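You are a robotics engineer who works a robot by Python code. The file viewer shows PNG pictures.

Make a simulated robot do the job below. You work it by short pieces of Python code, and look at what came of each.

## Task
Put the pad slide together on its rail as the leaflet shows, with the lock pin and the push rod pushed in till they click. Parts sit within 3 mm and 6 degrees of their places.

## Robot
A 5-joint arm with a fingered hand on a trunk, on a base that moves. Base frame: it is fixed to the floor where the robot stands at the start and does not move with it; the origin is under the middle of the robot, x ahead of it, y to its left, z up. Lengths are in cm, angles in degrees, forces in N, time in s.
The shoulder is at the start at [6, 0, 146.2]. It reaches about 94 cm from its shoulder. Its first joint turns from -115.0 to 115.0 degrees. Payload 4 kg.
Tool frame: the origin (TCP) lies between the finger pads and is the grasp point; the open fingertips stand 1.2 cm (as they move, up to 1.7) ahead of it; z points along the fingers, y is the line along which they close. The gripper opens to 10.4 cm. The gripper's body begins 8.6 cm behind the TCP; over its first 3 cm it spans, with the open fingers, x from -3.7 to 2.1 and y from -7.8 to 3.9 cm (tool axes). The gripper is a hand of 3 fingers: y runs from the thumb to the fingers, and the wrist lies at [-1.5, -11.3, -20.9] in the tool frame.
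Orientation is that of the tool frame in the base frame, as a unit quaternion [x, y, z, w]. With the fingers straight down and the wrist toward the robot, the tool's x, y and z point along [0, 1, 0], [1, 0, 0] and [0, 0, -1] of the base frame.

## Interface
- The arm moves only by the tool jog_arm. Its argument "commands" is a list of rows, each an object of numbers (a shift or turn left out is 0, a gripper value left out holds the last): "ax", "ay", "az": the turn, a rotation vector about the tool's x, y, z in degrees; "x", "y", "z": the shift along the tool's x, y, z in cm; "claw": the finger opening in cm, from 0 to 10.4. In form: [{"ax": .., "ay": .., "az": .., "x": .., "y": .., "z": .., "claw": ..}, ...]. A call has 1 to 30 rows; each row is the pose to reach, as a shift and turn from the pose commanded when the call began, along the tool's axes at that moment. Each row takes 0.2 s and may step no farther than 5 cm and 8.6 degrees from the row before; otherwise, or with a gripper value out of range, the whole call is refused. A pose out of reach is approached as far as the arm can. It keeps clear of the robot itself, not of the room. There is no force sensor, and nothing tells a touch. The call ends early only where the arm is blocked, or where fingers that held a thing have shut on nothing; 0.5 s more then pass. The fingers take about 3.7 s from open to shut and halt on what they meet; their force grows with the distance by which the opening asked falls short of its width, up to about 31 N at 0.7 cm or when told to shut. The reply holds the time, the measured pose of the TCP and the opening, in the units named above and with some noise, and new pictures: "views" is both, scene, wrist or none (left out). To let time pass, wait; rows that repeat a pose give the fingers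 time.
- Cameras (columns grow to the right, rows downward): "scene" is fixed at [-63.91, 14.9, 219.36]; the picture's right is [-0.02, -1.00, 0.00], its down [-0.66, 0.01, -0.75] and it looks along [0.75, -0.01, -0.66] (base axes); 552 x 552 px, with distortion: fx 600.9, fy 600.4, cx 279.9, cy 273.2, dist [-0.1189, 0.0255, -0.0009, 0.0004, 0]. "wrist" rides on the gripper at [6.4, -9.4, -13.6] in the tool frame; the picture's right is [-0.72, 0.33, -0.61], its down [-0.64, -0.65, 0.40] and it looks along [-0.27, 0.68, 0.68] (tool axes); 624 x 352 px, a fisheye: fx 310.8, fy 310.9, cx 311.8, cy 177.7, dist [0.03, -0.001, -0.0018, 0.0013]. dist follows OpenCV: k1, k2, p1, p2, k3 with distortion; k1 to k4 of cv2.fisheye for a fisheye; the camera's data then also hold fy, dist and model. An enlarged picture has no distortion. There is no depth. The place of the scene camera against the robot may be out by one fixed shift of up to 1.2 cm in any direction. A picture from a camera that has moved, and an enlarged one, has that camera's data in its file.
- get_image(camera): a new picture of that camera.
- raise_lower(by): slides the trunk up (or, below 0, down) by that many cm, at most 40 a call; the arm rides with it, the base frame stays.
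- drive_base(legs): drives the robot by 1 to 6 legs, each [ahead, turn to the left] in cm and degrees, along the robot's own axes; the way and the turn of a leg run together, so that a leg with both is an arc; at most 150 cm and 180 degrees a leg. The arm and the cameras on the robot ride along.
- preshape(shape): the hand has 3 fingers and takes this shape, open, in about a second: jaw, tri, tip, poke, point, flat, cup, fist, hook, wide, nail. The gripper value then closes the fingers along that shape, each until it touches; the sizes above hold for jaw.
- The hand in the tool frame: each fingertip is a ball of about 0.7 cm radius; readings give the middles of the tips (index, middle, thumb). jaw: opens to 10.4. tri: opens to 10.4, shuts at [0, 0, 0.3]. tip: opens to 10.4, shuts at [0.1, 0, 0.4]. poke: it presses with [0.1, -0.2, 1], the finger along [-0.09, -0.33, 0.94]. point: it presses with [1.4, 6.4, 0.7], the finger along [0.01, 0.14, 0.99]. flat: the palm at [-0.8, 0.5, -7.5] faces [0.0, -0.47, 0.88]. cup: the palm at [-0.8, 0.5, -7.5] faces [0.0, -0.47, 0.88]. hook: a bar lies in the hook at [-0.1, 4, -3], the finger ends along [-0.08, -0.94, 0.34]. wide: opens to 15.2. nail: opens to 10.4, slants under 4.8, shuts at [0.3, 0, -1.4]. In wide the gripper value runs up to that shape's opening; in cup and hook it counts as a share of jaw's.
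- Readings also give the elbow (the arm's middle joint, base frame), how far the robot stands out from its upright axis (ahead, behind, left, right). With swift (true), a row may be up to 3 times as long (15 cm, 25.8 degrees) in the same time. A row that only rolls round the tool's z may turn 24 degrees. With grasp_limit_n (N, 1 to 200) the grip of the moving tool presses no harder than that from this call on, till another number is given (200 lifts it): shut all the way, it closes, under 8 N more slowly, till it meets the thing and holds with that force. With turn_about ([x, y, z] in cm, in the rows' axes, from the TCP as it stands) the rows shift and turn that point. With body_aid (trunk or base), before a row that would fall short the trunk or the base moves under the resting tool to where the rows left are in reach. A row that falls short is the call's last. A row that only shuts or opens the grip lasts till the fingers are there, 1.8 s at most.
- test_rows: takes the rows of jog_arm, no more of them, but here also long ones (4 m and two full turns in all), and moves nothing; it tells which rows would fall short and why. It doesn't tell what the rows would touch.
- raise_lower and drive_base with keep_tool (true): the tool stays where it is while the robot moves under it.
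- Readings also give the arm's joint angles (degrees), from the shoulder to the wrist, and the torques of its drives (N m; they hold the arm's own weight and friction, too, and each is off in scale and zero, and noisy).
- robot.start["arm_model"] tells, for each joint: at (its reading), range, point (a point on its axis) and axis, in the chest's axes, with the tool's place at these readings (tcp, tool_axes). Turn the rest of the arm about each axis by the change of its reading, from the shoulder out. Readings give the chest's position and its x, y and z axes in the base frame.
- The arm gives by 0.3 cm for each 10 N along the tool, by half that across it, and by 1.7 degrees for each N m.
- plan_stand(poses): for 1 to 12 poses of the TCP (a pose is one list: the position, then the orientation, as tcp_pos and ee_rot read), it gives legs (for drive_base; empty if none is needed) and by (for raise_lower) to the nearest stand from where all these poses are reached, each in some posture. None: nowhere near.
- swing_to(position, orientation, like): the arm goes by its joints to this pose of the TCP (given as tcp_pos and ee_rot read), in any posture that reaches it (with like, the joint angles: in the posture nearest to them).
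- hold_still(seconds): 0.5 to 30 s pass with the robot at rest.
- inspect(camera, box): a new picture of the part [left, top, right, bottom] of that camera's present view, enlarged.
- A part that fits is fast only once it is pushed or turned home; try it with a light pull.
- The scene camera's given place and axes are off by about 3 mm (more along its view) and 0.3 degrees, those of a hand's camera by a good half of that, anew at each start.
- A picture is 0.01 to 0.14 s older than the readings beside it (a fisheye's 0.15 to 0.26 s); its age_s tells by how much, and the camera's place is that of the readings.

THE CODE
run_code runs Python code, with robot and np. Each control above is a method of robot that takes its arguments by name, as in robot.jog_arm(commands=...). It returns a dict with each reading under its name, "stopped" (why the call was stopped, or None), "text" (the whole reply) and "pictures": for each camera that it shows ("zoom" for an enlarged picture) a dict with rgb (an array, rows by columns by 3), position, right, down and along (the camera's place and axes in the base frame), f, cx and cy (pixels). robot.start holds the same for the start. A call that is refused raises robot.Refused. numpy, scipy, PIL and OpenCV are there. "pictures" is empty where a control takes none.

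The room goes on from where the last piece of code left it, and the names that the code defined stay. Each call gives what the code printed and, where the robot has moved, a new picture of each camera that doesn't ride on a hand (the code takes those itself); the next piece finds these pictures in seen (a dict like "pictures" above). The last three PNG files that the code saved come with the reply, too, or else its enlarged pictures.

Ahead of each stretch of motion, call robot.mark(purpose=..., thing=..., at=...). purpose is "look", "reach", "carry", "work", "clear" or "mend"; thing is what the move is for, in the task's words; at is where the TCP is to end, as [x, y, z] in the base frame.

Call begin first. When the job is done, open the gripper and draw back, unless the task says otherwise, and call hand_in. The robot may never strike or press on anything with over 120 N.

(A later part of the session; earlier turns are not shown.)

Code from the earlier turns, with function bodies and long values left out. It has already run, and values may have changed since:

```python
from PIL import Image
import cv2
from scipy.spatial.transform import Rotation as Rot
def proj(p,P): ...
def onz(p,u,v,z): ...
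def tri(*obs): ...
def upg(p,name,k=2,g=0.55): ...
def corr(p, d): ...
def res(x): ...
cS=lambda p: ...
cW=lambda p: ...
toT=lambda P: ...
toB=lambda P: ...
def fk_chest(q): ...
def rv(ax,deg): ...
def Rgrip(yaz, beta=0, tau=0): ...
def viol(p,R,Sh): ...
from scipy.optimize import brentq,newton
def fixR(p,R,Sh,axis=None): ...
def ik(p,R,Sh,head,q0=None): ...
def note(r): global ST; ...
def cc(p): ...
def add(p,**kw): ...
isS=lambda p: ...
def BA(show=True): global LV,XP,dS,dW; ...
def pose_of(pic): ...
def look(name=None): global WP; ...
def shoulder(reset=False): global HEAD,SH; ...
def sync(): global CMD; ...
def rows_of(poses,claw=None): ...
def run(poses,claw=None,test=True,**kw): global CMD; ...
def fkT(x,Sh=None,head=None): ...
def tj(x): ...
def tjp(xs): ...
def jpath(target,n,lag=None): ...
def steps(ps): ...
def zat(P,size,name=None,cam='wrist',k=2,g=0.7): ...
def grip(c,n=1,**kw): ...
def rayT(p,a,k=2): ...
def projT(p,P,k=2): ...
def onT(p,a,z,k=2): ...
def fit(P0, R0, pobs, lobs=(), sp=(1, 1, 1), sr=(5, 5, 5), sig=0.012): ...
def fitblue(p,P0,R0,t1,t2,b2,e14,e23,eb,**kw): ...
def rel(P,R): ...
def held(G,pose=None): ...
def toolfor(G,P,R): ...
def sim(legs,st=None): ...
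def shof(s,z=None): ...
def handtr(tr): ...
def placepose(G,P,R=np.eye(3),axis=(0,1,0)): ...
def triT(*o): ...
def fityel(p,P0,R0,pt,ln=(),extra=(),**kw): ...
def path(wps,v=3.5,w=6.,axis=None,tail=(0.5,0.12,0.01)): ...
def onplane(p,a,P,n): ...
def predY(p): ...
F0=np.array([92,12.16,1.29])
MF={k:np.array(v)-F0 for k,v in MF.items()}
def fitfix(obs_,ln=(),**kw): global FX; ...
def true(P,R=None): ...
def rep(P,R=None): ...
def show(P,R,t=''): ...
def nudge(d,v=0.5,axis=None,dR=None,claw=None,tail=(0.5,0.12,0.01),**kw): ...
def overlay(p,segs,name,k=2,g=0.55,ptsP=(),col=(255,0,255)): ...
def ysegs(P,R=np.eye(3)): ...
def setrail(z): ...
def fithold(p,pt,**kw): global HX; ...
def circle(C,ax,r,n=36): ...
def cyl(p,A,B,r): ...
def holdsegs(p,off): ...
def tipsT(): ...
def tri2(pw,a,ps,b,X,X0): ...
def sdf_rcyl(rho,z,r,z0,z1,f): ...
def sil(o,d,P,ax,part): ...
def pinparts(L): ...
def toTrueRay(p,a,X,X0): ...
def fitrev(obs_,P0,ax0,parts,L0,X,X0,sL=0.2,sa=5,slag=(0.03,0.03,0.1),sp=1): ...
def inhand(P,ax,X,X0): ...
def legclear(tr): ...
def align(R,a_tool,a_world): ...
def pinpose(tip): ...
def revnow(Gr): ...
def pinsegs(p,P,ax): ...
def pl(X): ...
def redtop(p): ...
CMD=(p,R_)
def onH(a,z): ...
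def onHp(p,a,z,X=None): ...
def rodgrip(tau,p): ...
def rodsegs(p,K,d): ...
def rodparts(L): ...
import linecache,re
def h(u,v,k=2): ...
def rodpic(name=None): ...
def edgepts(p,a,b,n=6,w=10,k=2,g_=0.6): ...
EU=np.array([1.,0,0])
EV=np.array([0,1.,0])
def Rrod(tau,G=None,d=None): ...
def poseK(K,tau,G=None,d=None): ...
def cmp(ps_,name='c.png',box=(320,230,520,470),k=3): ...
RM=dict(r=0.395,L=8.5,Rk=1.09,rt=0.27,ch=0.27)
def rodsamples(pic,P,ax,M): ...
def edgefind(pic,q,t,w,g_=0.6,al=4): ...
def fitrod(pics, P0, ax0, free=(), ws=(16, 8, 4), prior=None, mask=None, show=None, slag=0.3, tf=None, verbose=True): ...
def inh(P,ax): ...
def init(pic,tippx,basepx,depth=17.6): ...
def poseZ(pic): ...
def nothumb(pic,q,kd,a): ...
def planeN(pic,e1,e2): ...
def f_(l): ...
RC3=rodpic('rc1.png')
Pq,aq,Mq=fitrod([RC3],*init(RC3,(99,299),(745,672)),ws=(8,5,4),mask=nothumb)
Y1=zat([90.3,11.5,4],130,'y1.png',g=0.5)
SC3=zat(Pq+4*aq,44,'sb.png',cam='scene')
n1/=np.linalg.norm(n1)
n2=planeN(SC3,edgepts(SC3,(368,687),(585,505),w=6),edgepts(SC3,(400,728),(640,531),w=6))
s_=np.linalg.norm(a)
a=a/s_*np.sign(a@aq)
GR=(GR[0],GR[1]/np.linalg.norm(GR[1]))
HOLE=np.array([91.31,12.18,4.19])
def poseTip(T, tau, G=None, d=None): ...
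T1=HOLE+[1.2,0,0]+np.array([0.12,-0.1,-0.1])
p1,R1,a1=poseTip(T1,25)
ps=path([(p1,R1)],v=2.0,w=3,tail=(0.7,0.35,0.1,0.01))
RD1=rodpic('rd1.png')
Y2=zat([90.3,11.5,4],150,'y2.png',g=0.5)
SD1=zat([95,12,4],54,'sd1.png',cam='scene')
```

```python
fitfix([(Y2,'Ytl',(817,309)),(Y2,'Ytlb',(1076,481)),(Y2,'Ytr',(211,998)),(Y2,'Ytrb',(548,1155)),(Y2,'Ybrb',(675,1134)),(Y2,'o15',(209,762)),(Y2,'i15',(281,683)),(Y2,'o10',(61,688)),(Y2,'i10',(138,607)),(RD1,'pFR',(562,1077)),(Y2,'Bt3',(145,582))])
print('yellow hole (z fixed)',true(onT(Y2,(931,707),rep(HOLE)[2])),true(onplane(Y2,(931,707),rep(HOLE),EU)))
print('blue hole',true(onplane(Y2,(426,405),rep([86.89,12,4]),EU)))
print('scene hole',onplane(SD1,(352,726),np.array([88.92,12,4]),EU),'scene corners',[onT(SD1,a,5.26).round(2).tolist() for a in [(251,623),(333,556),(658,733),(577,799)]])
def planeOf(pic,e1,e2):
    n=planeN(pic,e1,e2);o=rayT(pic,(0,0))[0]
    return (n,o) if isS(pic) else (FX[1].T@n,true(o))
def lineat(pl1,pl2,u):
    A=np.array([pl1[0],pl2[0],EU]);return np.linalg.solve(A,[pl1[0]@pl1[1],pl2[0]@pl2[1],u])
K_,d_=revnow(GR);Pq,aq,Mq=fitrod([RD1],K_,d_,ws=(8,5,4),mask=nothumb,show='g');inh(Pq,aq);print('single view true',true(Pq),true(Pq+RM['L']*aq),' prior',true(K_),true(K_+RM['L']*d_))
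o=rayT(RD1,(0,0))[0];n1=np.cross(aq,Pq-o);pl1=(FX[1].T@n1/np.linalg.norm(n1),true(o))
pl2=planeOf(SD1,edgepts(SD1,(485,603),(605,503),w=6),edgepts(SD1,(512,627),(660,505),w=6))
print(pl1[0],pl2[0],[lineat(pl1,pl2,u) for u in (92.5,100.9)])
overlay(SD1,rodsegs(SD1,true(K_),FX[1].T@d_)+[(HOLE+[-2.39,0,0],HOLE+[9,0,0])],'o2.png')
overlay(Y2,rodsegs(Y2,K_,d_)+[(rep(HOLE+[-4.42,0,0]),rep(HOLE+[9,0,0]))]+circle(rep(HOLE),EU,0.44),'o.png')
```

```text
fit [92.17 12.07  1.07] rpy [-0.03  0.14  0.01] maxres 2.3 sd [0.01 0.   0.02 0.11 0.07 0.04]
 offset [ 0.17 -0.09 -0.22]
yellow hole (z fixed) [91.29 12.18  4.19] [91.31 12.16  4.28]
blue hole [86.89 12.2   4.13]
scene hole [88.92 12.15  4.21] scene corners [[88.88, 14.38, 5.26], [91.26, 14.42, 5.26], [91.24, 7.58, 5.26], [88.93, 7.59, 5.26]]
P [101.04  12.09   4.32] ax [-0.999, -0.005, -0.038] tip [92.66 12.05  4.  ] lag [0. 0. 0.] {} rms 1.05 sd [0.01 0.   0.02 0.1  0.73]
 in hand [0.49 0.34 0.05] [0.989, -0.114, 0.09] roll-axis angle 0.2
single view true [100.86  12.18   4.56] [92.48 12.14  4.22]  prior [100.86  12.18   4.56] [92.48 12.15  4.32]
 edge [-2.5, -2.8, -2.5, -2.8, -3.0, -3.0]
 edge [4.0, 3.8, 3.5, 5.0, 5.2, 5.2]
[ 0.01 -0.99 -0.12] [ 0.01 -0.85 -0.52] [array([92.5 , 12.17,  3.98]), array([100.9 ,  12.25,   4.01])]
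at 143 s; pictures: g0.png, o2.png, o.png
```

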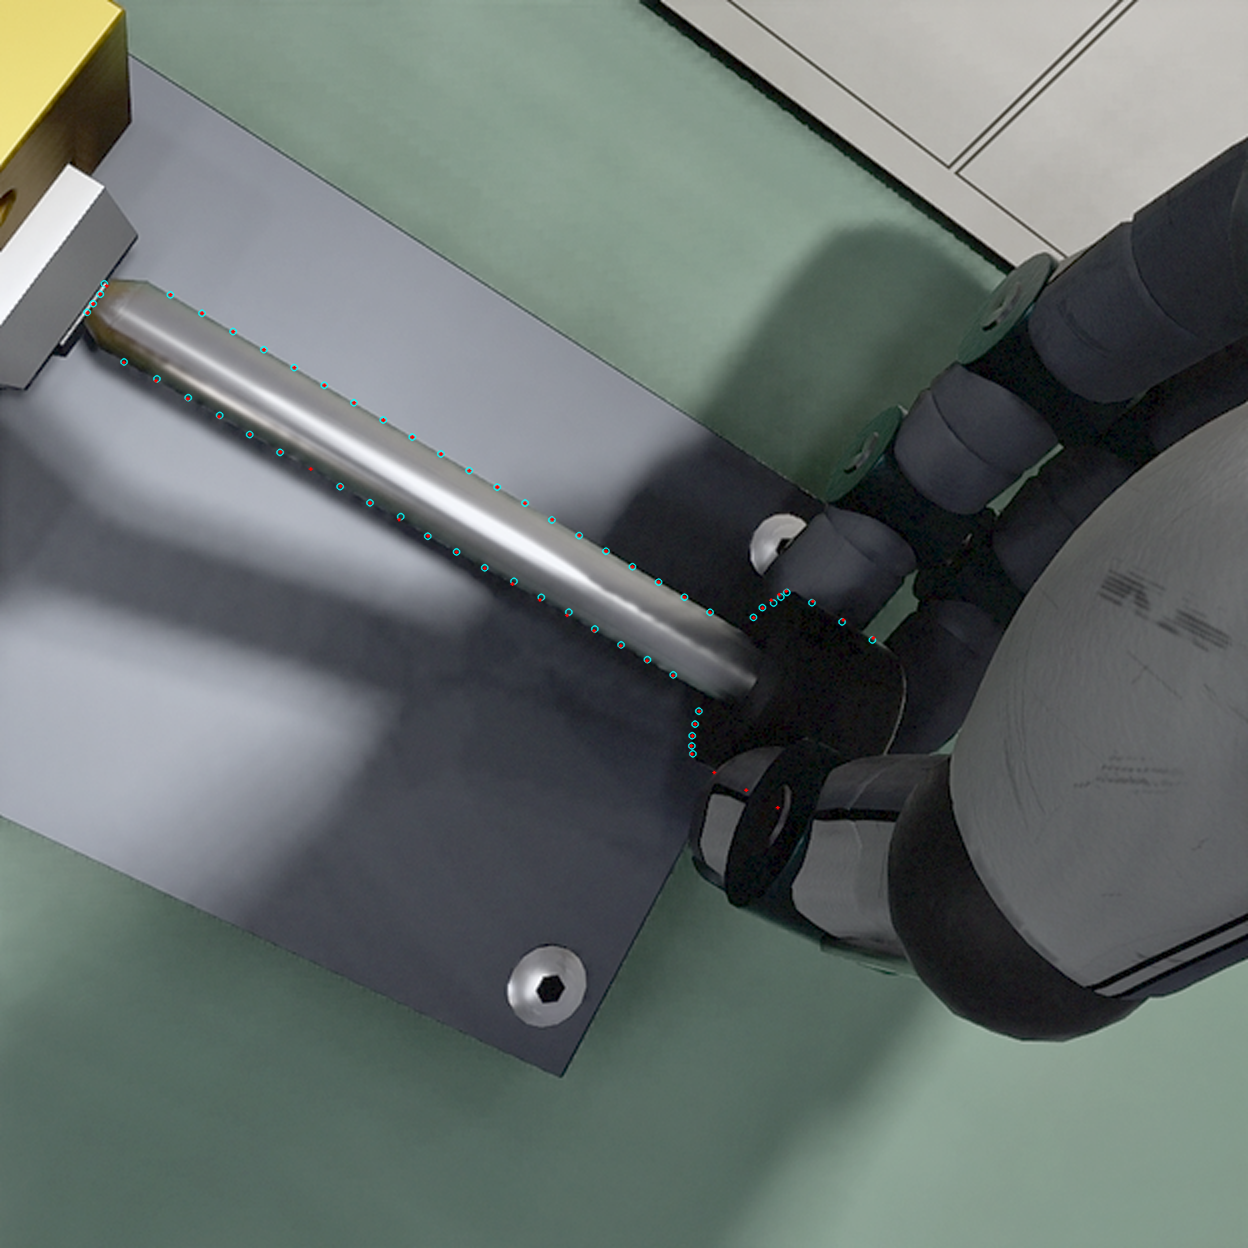

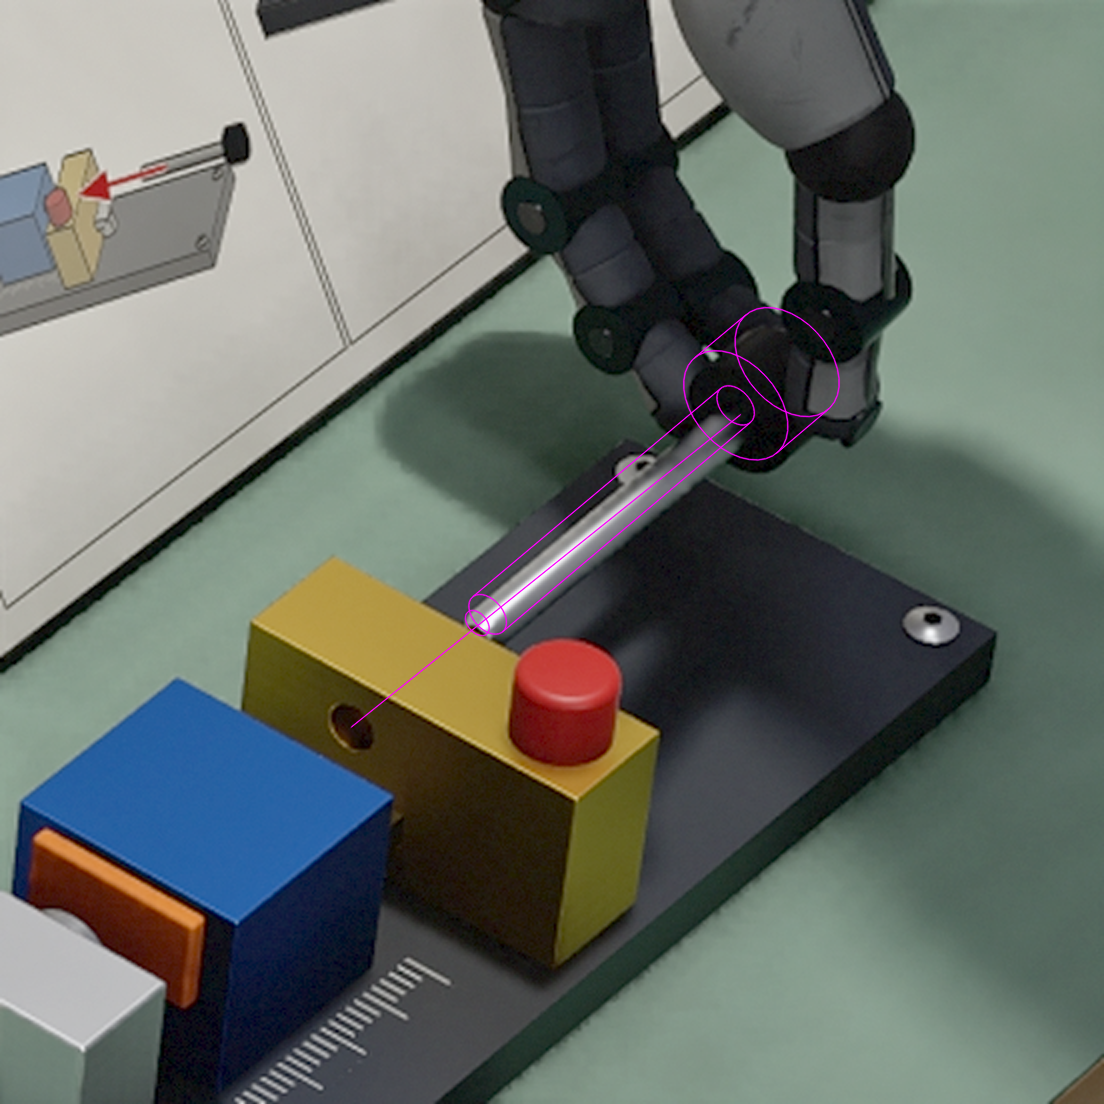

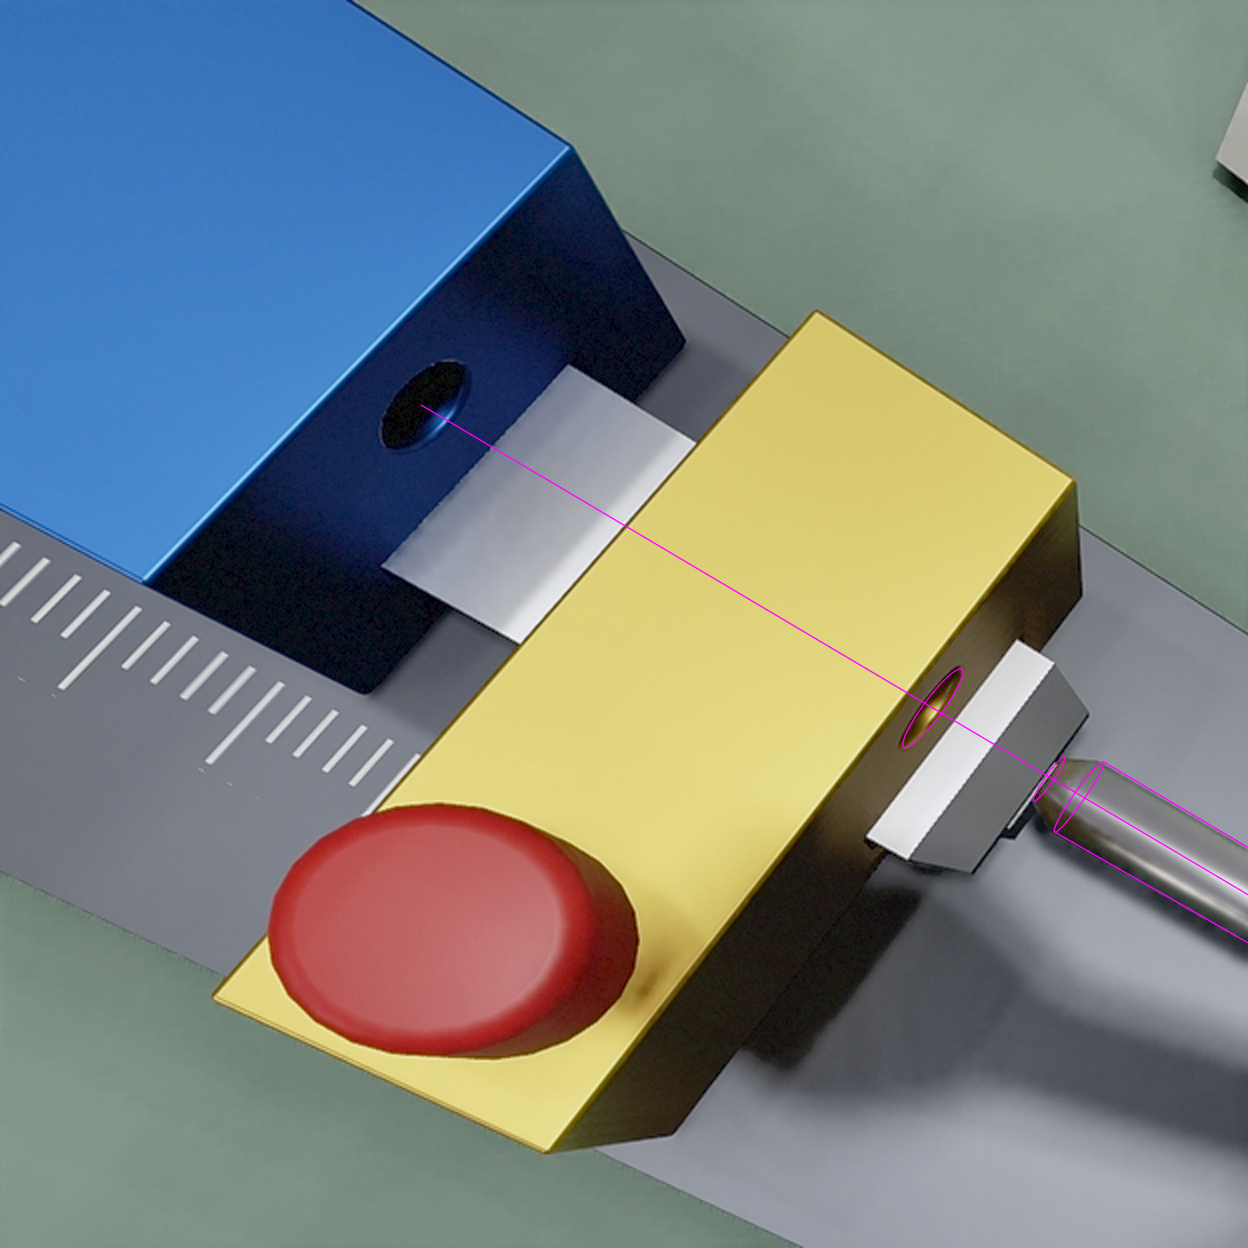

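```python
def planept(pic,px):
    o,d=rayT(pic,px)
    if not isS(pic): o=true(o);d=FX[1].T@d
    n=np.cross(d,EU);return n/np.linalg.norm(n),o
for nm,(pw,a),b in [('Ytl',(Y2,(817,309)),(251,623)),('Ytlb',(Y2,(1076,481)),(333,556)),('Ytrb',(Y2,(548,1155)),(658,733)),('Ytr',(Y2,(211,998)),(577,799)),('scrFR',(RD1,(551,988)),(932,618)),('pFR',(RD1,(562,1077)),(998,631)),('Bt3',(Y2,(145,582)),(393,797)),('Bt4',(Y2,(571,145)),(178,679)),('hole',(Y2,(931,707)),(352,726))]:
    print(nm,lineat(planept(pw,a),planept(SD1,b),0)[1:])
SD2=zat([92.5,12.1,4.2],26,'sd2.png',cam='scene',g=0.5)
SD3=zat([99,12.1,4.2],26,'sd3.png',cam='scene',g=0.45)
```

```text
Ytl [14.51  5.06]
Ytlb [14.46  5.19]
Ytrb [7.58 5.27]
Ytr [7.58 5.28]
scrFR [8.07 1.53]
pFR [7.17 1.25]
Bt3 [9.91 5.23]
Bt4 [14.52  5.08]
hole [12.18  4.17]
at 143 s; pictures: sd2.png, sd3.png
```

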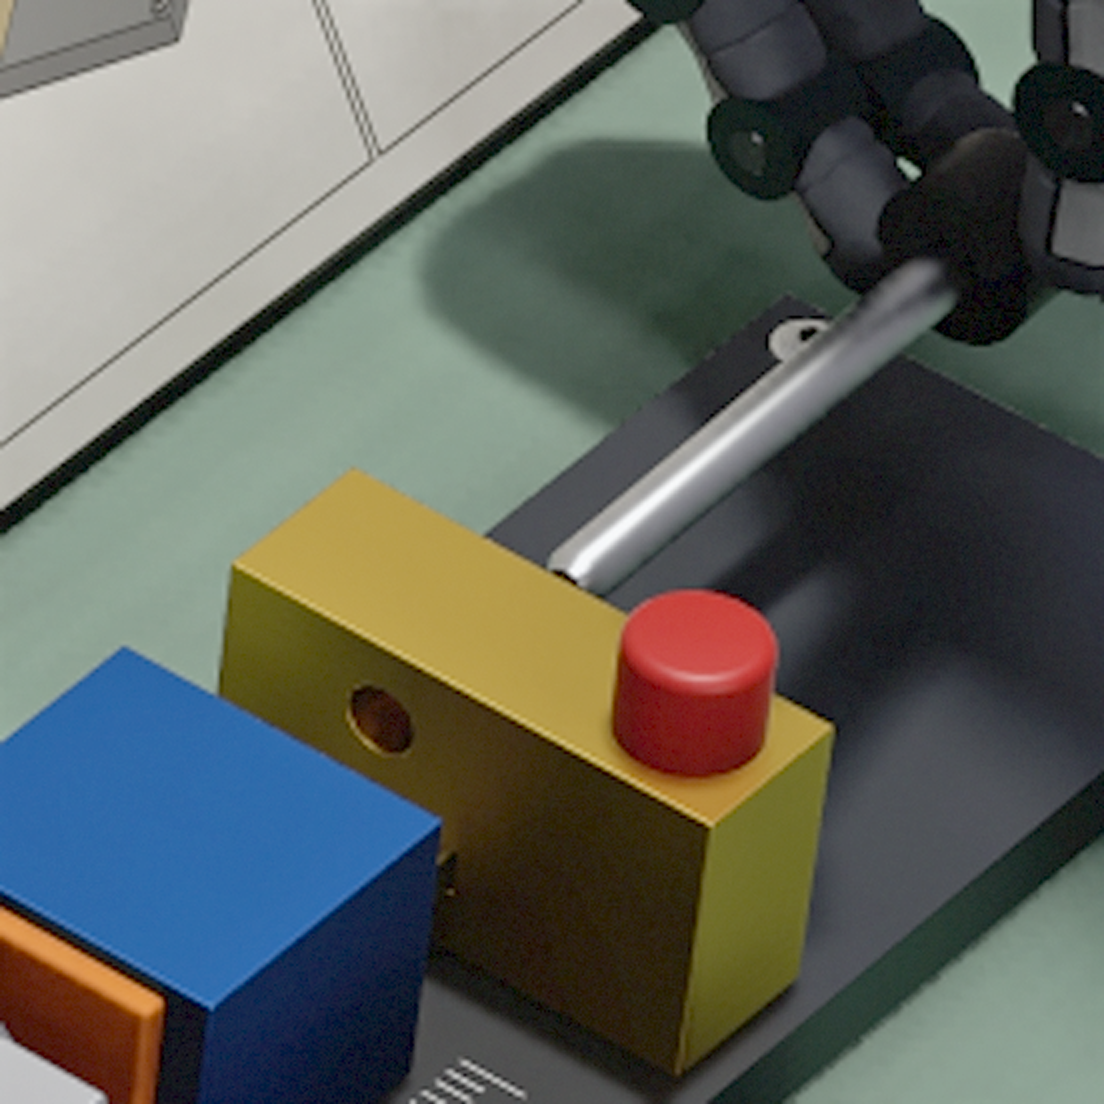

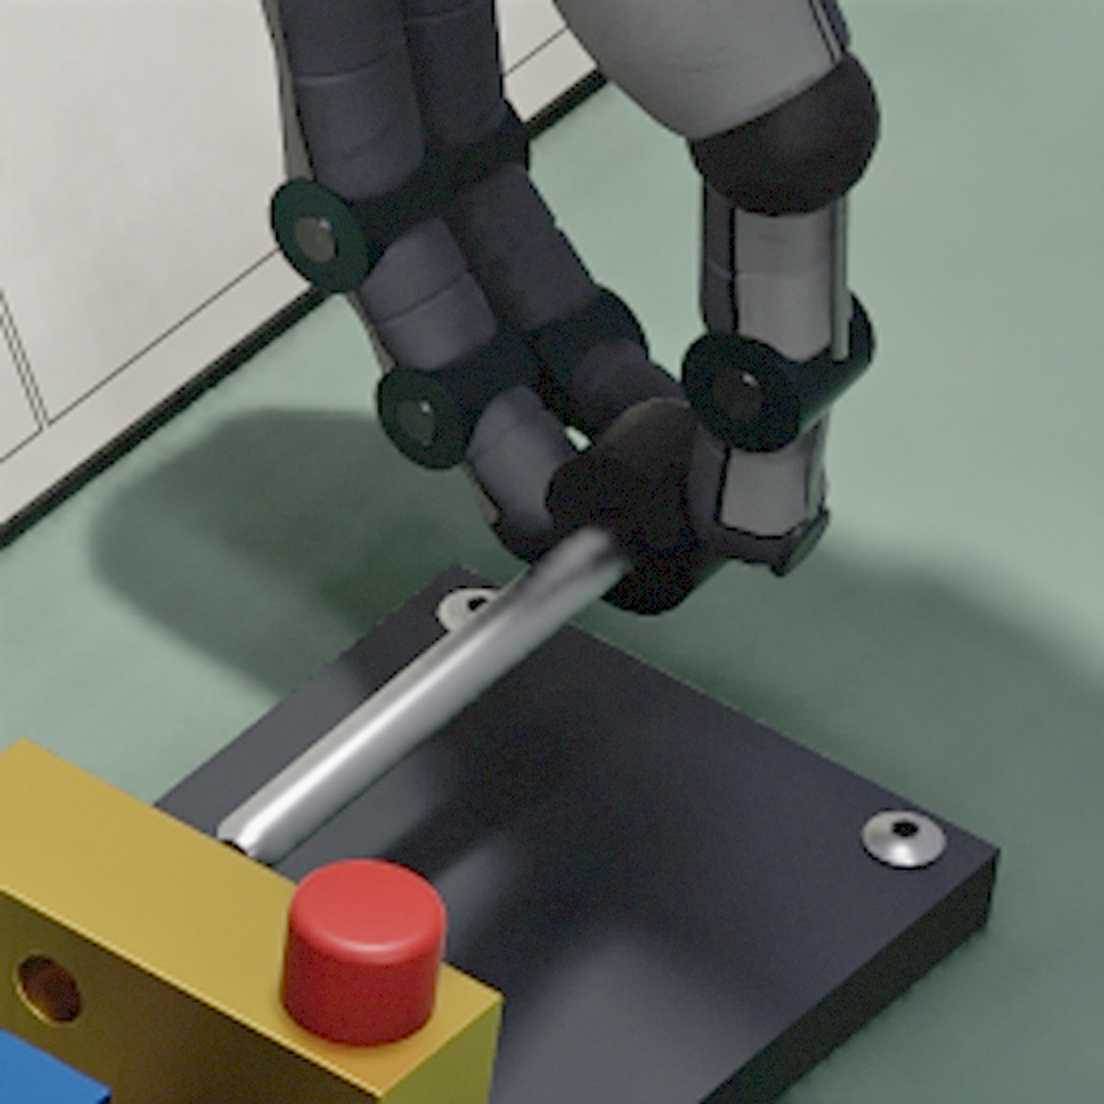

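```python
def sceneplane(pic,u0,u1,v=12.19,z=4.1,w=9):
    n,o=planept(pic,projT(pic,[[(u0+u1)/2,v,z]])[0]);es=[]
    for sg in (1,-1):
        a,b=projT(pic,[np.array([u0,v,z])+sg*0.4*n,np.array([u1,v,z])+sg*0.4*n]);es.append(edgepts(pic,a,b,n=10,w=w))
    pl=planeOf(pic,*es)
    print(' width',[round(abs((onplane(pic,es[0][i],np.array([u0,v,z]),np.cross(n,EU))-onplane(pic,es[1][i],np.array([u0,v,z]),np.cross(n,EU)))@n),3) for i in (0,2)])
    return pl
for pic in (SD2,SD3):
    pl2=sceneplane(pic,93.2,98.8,12.2,4.0,w=6);print([lineat(pl1,pl2,u) for u in (92.5,100.9)])
```

```text
edge [1.2, 0.8, -0.5, -0.5, -1.2, -0.2, -0.2, -1.5, -0.8, -1.2]
 edge [6.0, 5.2, 4.5, 3.8, 3.0, 1.8, 0.8, 5.0, 4.8, 2.2]
 width [np.float64(0.748), np.float64(0.76)]
[array([92.5 , 12.18,  3.95]), array([100.9 ,  12.26,   3.9 ])]
 edge [1.5, 0.2, -0.2, -0.5, -1.5, 0.5, -0.2, -1.5, -1.5, -3.0]
 edge [6.0, 5.2, 4.5, 3.8, 2.8, 1.8, 1.0, 4.8, 4.8, 2.2]
 width [np.float64(0.746), np.float64(0.724)]
[array([92.5 , 12.17,  3.96]), array([100.9 ,  12.26,   3.87])]
at 143 s; pictures: none, as the robot has not moved
```

```python
RM.update(r=0.402,L=8.48,Rk=1.097)
Kt=np.array([100.93,12.23,4.14]);Tt=np.array([92.46,12.16,4.03]);GR=inh(rep(Kt),FX[1]@(Tt-Kt)/np.linalg.norm(Tt-Kt))
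def tipcmd(): return CMD[0]+CMD[1]@(GR[0]+RM['L']*GR[1])
T2=tipcmd()+np.array([-0.95,0.02,0.16]);p2,R2,a2=poseTip(T2,25);print(a2,p2-CMD[0],np.degrees(Rot.from_matrix(R2@CMD[1].T).as_rotvec()))
```

```text
in hand [0.43 0.57 0.41] [0.989, -0.129, 0.067] roll-axis angle -1.4
-0.23900795517957332 [-0.95 -0.02  0.12] [-0.06  0.28 -0.24]
at 143 s; pictures: none, as the robot has not moved
```

```python
def edgeplane(pic,A,B,w=8,n=12):
    A=np.array(A,float);B=np.array(B,float)
    a,b=projT(pic,[A,B] if isS(pic) else [rep(A),rep(B)]);t=(b-a)/np.linalg.norm(b-a)
    q=a+np.linspace(0,1,n)[:,None]*(b-a);e,nn,st=edgefind(pic,q,np.tile(t,(n,1)),w,al=8)
    off=((e-q)*nn).sum(1);return planept(pic,(a+b)/2+np.average(off,weights=(st>0)+1e-9)*nn[0]),off
for nm,pw,A,B in [('plate back',RD1,(95.3,15.14,1.29),(97.8,15.14,1.29)),('yellow back',Y2,(89.2,14.44,5.26),(91,14.44,5.26)),('blue back',Y2,(84.9,14.44,5.26),(86.6,14.44,5.26))]:
    pa,oa=edgeplane(pw,A,B)
    for sp in (SD1,SD2):
        pb,ob_=edgeplane(sp,A,B);print(nm,lineat(pa,pb,0)[1:],oa.mean().round(1),ob_.round(0))
def crop(pic,P,segs,name,half=110,k=5):
    c=projT(pic,[P],1)[0];x0,y0=int(c[0]-half),int(c[1]-half)
    im=cv2.resize((255*(pic['rgb'][y0:y0+2*half,x0:x0+2*half]/255.)**0.4).astype(np.uint8),None,fx=k,fy=k,interpolation=cv2.INTER_CUBIC)
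    for A,B in segs:
        a,b=(projT(pic,[A,B],1)-[x0,y0]+.5)*k-.5;cv2.line(im,tuple(np.round(a*16).astype(int)),tuple(np.round(b*16).astype(int)),(255,0,255),1,cv2.LINE_AA,4)
    Image.fromarray(im).save(name)
def avgz(P,size,n=8,cam='scene'):
    ps_=[zat(P,size,cam=cam) for i in range(n)];q=dict(ps_[0]);q['rgb']=np.mean([a['rgb'] for a in ps_],0);return q
SD4=avgz([97,12.1,4.2],26)
dd=(Tt-Kt)/np.linalg.norm(Tt-Kt)
crop(SD4,[97.5,12.2,4.1],rodsegs(SD4,Kt,dd),'o.png',half=135,k=5);crop(SD4,[97.5,12.2,4.1],[],'o2.png',half=135,k=5)
```

```text
plate back [15.14  1.21] 1.1 [2. 2. 2. 2. 2. 2. 2. 2. 2. 2. 2. 2.]
plate back [15.15  1.18] 1.1 [4. 4. 4. 4. 3. 4. 4. 4. 4. 4. 4. 3.]
yellow back [14.43  5.27] 0.4 [-0. -0. -0. -0. -0. -0.  0.  0. -0. -0.  0.  0.]
yellow back [14.44  5.23] 0.4 [1. 1. 1. 1. 1. 1. 1. 1. 1. 1. 1. 1.]
blue back [14.47  5.24] -3.2 [-1. -1. -1. -1. -1. -1. -1. -1. -1. -1. -1. -1.]
blue back [14.48  5.19] -3.2 [-1. -1. -1. -1. -0. -1. -1. -0. -0. -0. -1. -1.]
at 143 s; pictures: o.png, o2.png
```

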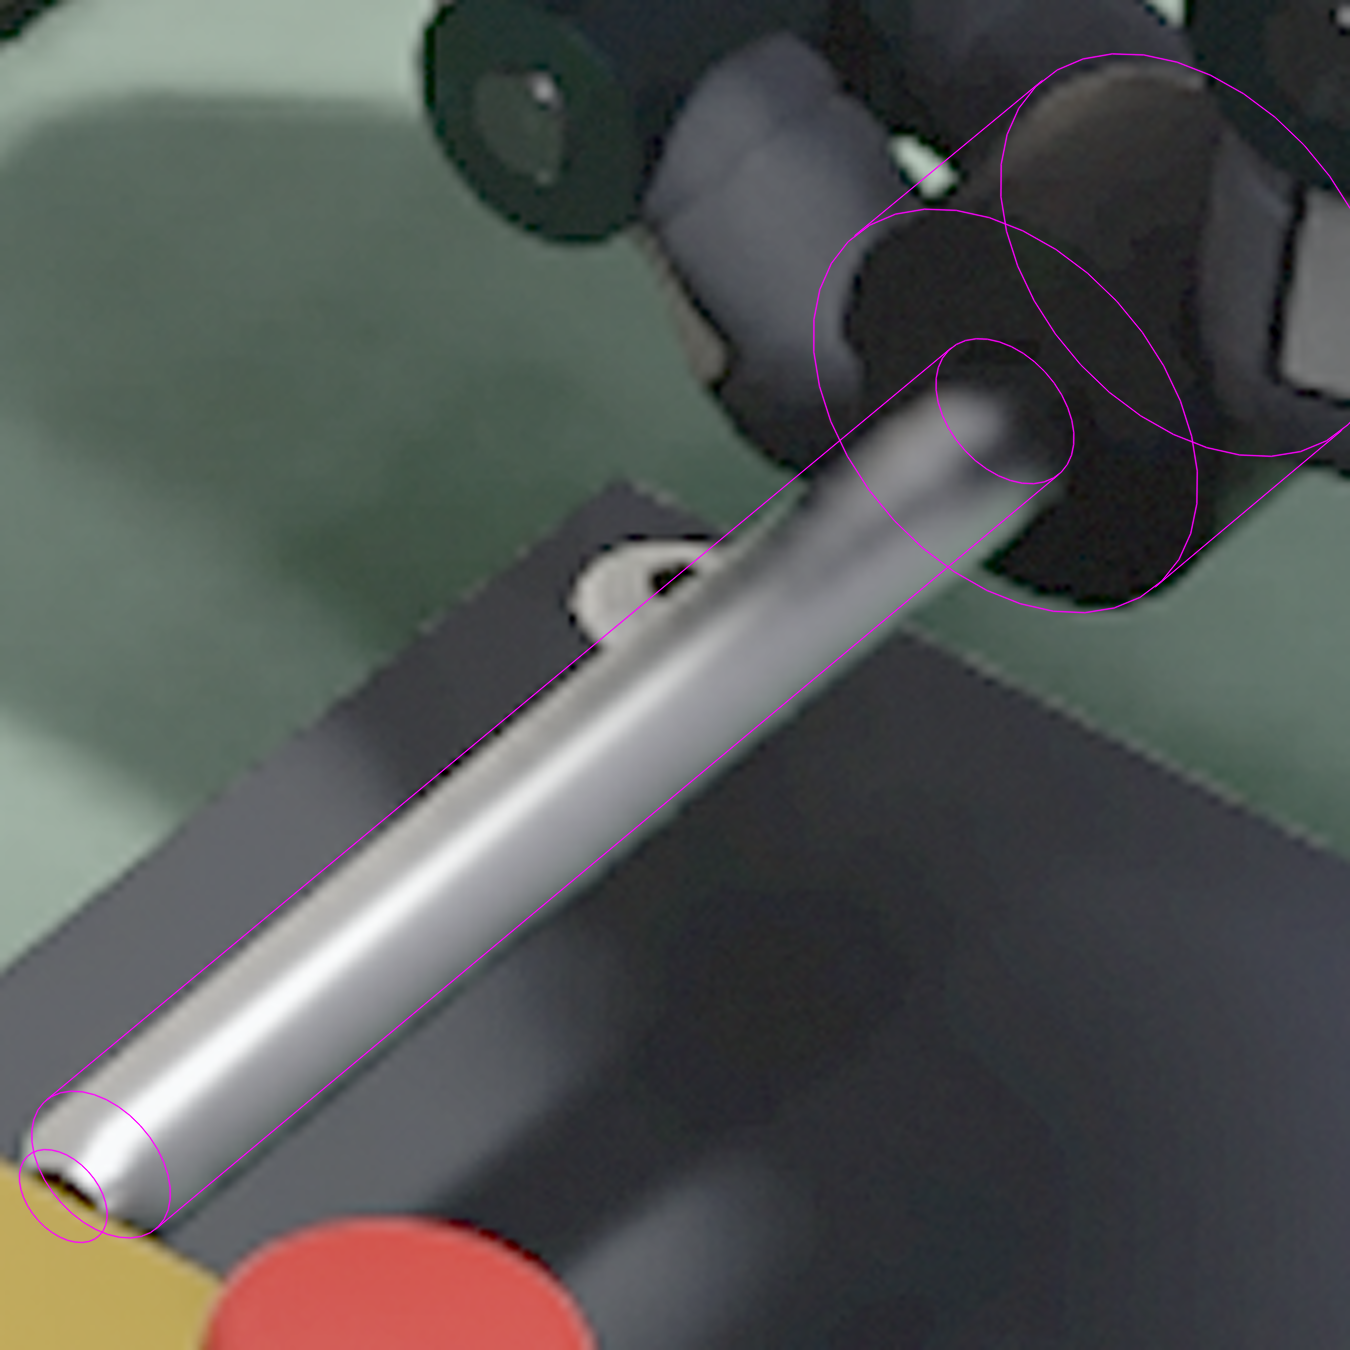

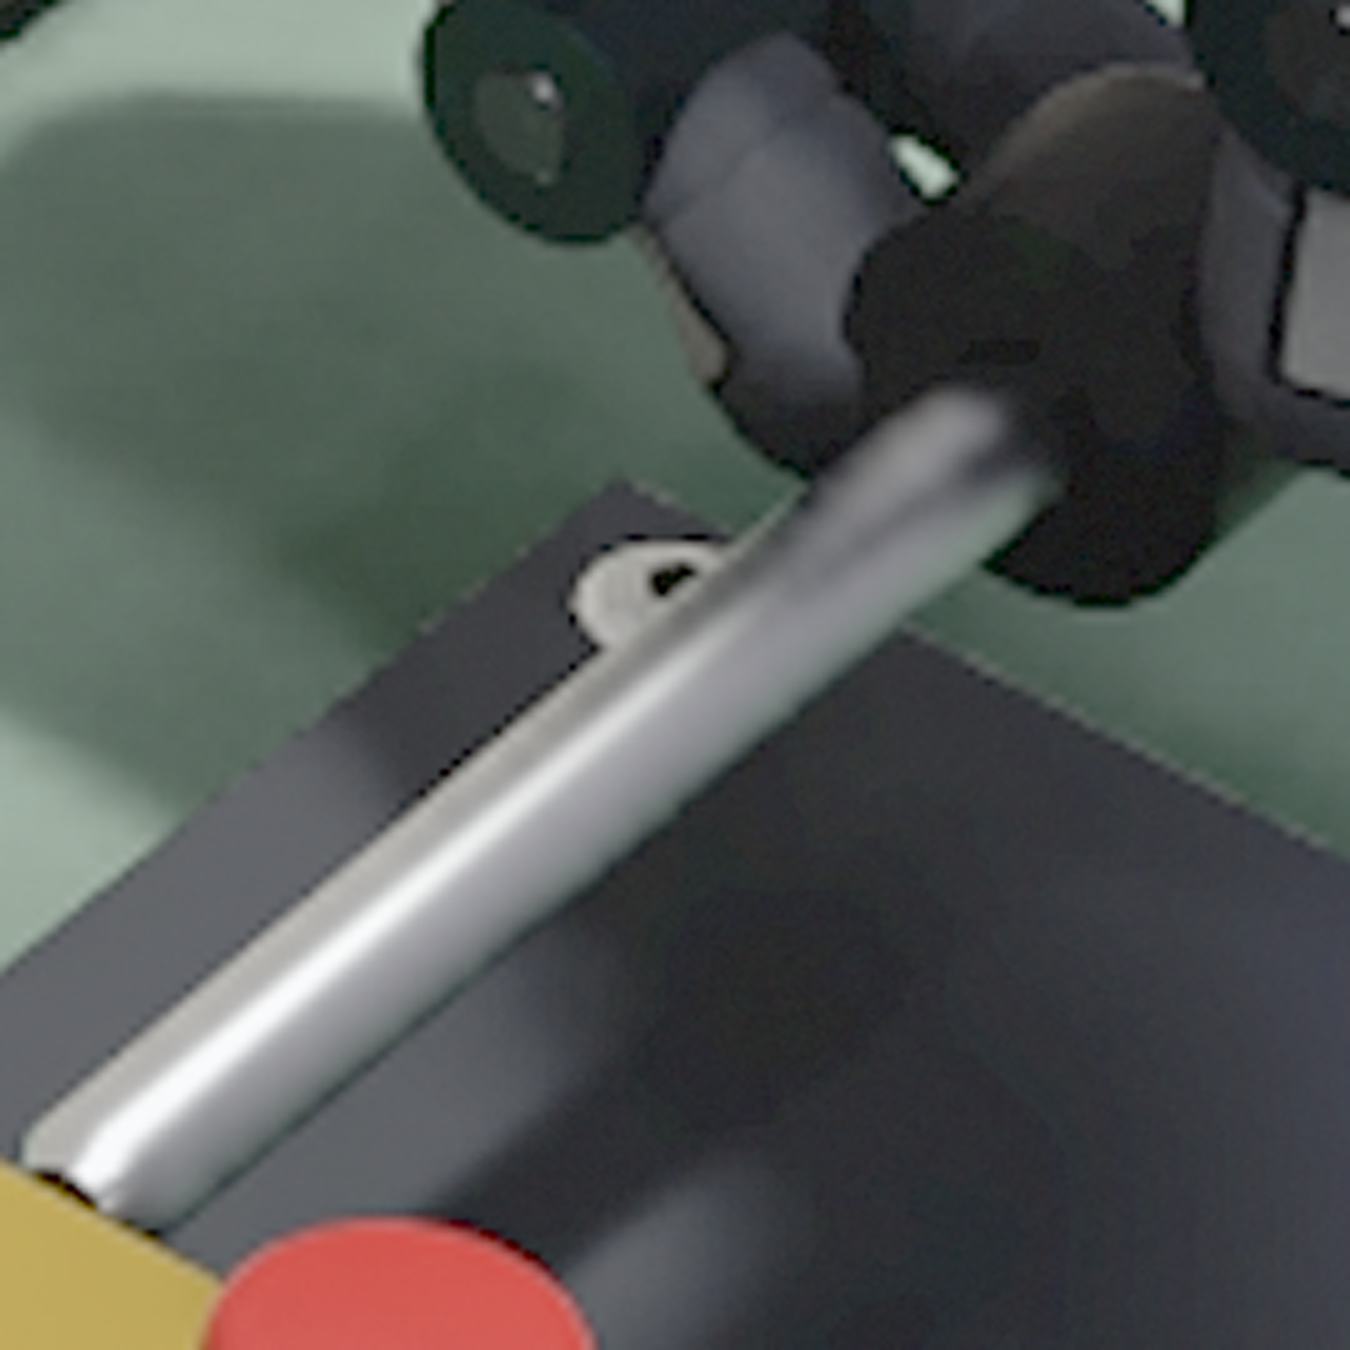

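```python
T2=tipcmd()+np.array([-1.0,0.02,0.18]);p2,R2,a2=poseTip(T2,25)
r=run(path([(p2,R2)],v=0.5,tail=(0.5,0.12,0.01)))
RD2=rodpic();Y3=zat([90.3,11.5,4],150,'y2.png',g=0.5)
SD5=avgz([96,12.1,4.2],26,4)
K_,d_=revnow(GR);Pq,aq,Mq=fitrod([RD2],K_,d_,ws=(8,5,4),mask=nothumb,show='g');inh(Pq,aq)
crop(SD5,[96.5,12.2,4.2],rodsegs(SD5,np.array([100,12.18,4.19]),-EU),'o.png',half=135,k=5)
```

```text
t 144.7 stop None tcpT [100.39  11.51   4.55] open 1.65 base [ 90.15 -39.04] 29.36 q [-52.9  70.   94.    4.    0.7] tq [ -0.26 -19.38  -3.44  -0.23  -0.09]
rows 5 meas [100.5   11.59   4.73] err [ 0.04 -0.11  0.11] [-0.08  0.05 -0.15]
P [100.14  11.98   4.3 ] ax [-1.0, 0.004, -0.017] tip [91.66 12.02  4.16] lag [0. 0. 0.] {} rms 0.8 sd [0.01 0.   0.02 0.08 0.6 ]
 in hand [0.41 0.48 0.25] [0.989, -0.122, 0.078] roll-axis angle -0.6
at 145 s; pictures: scene, y2.png, g0.png, o.png
```

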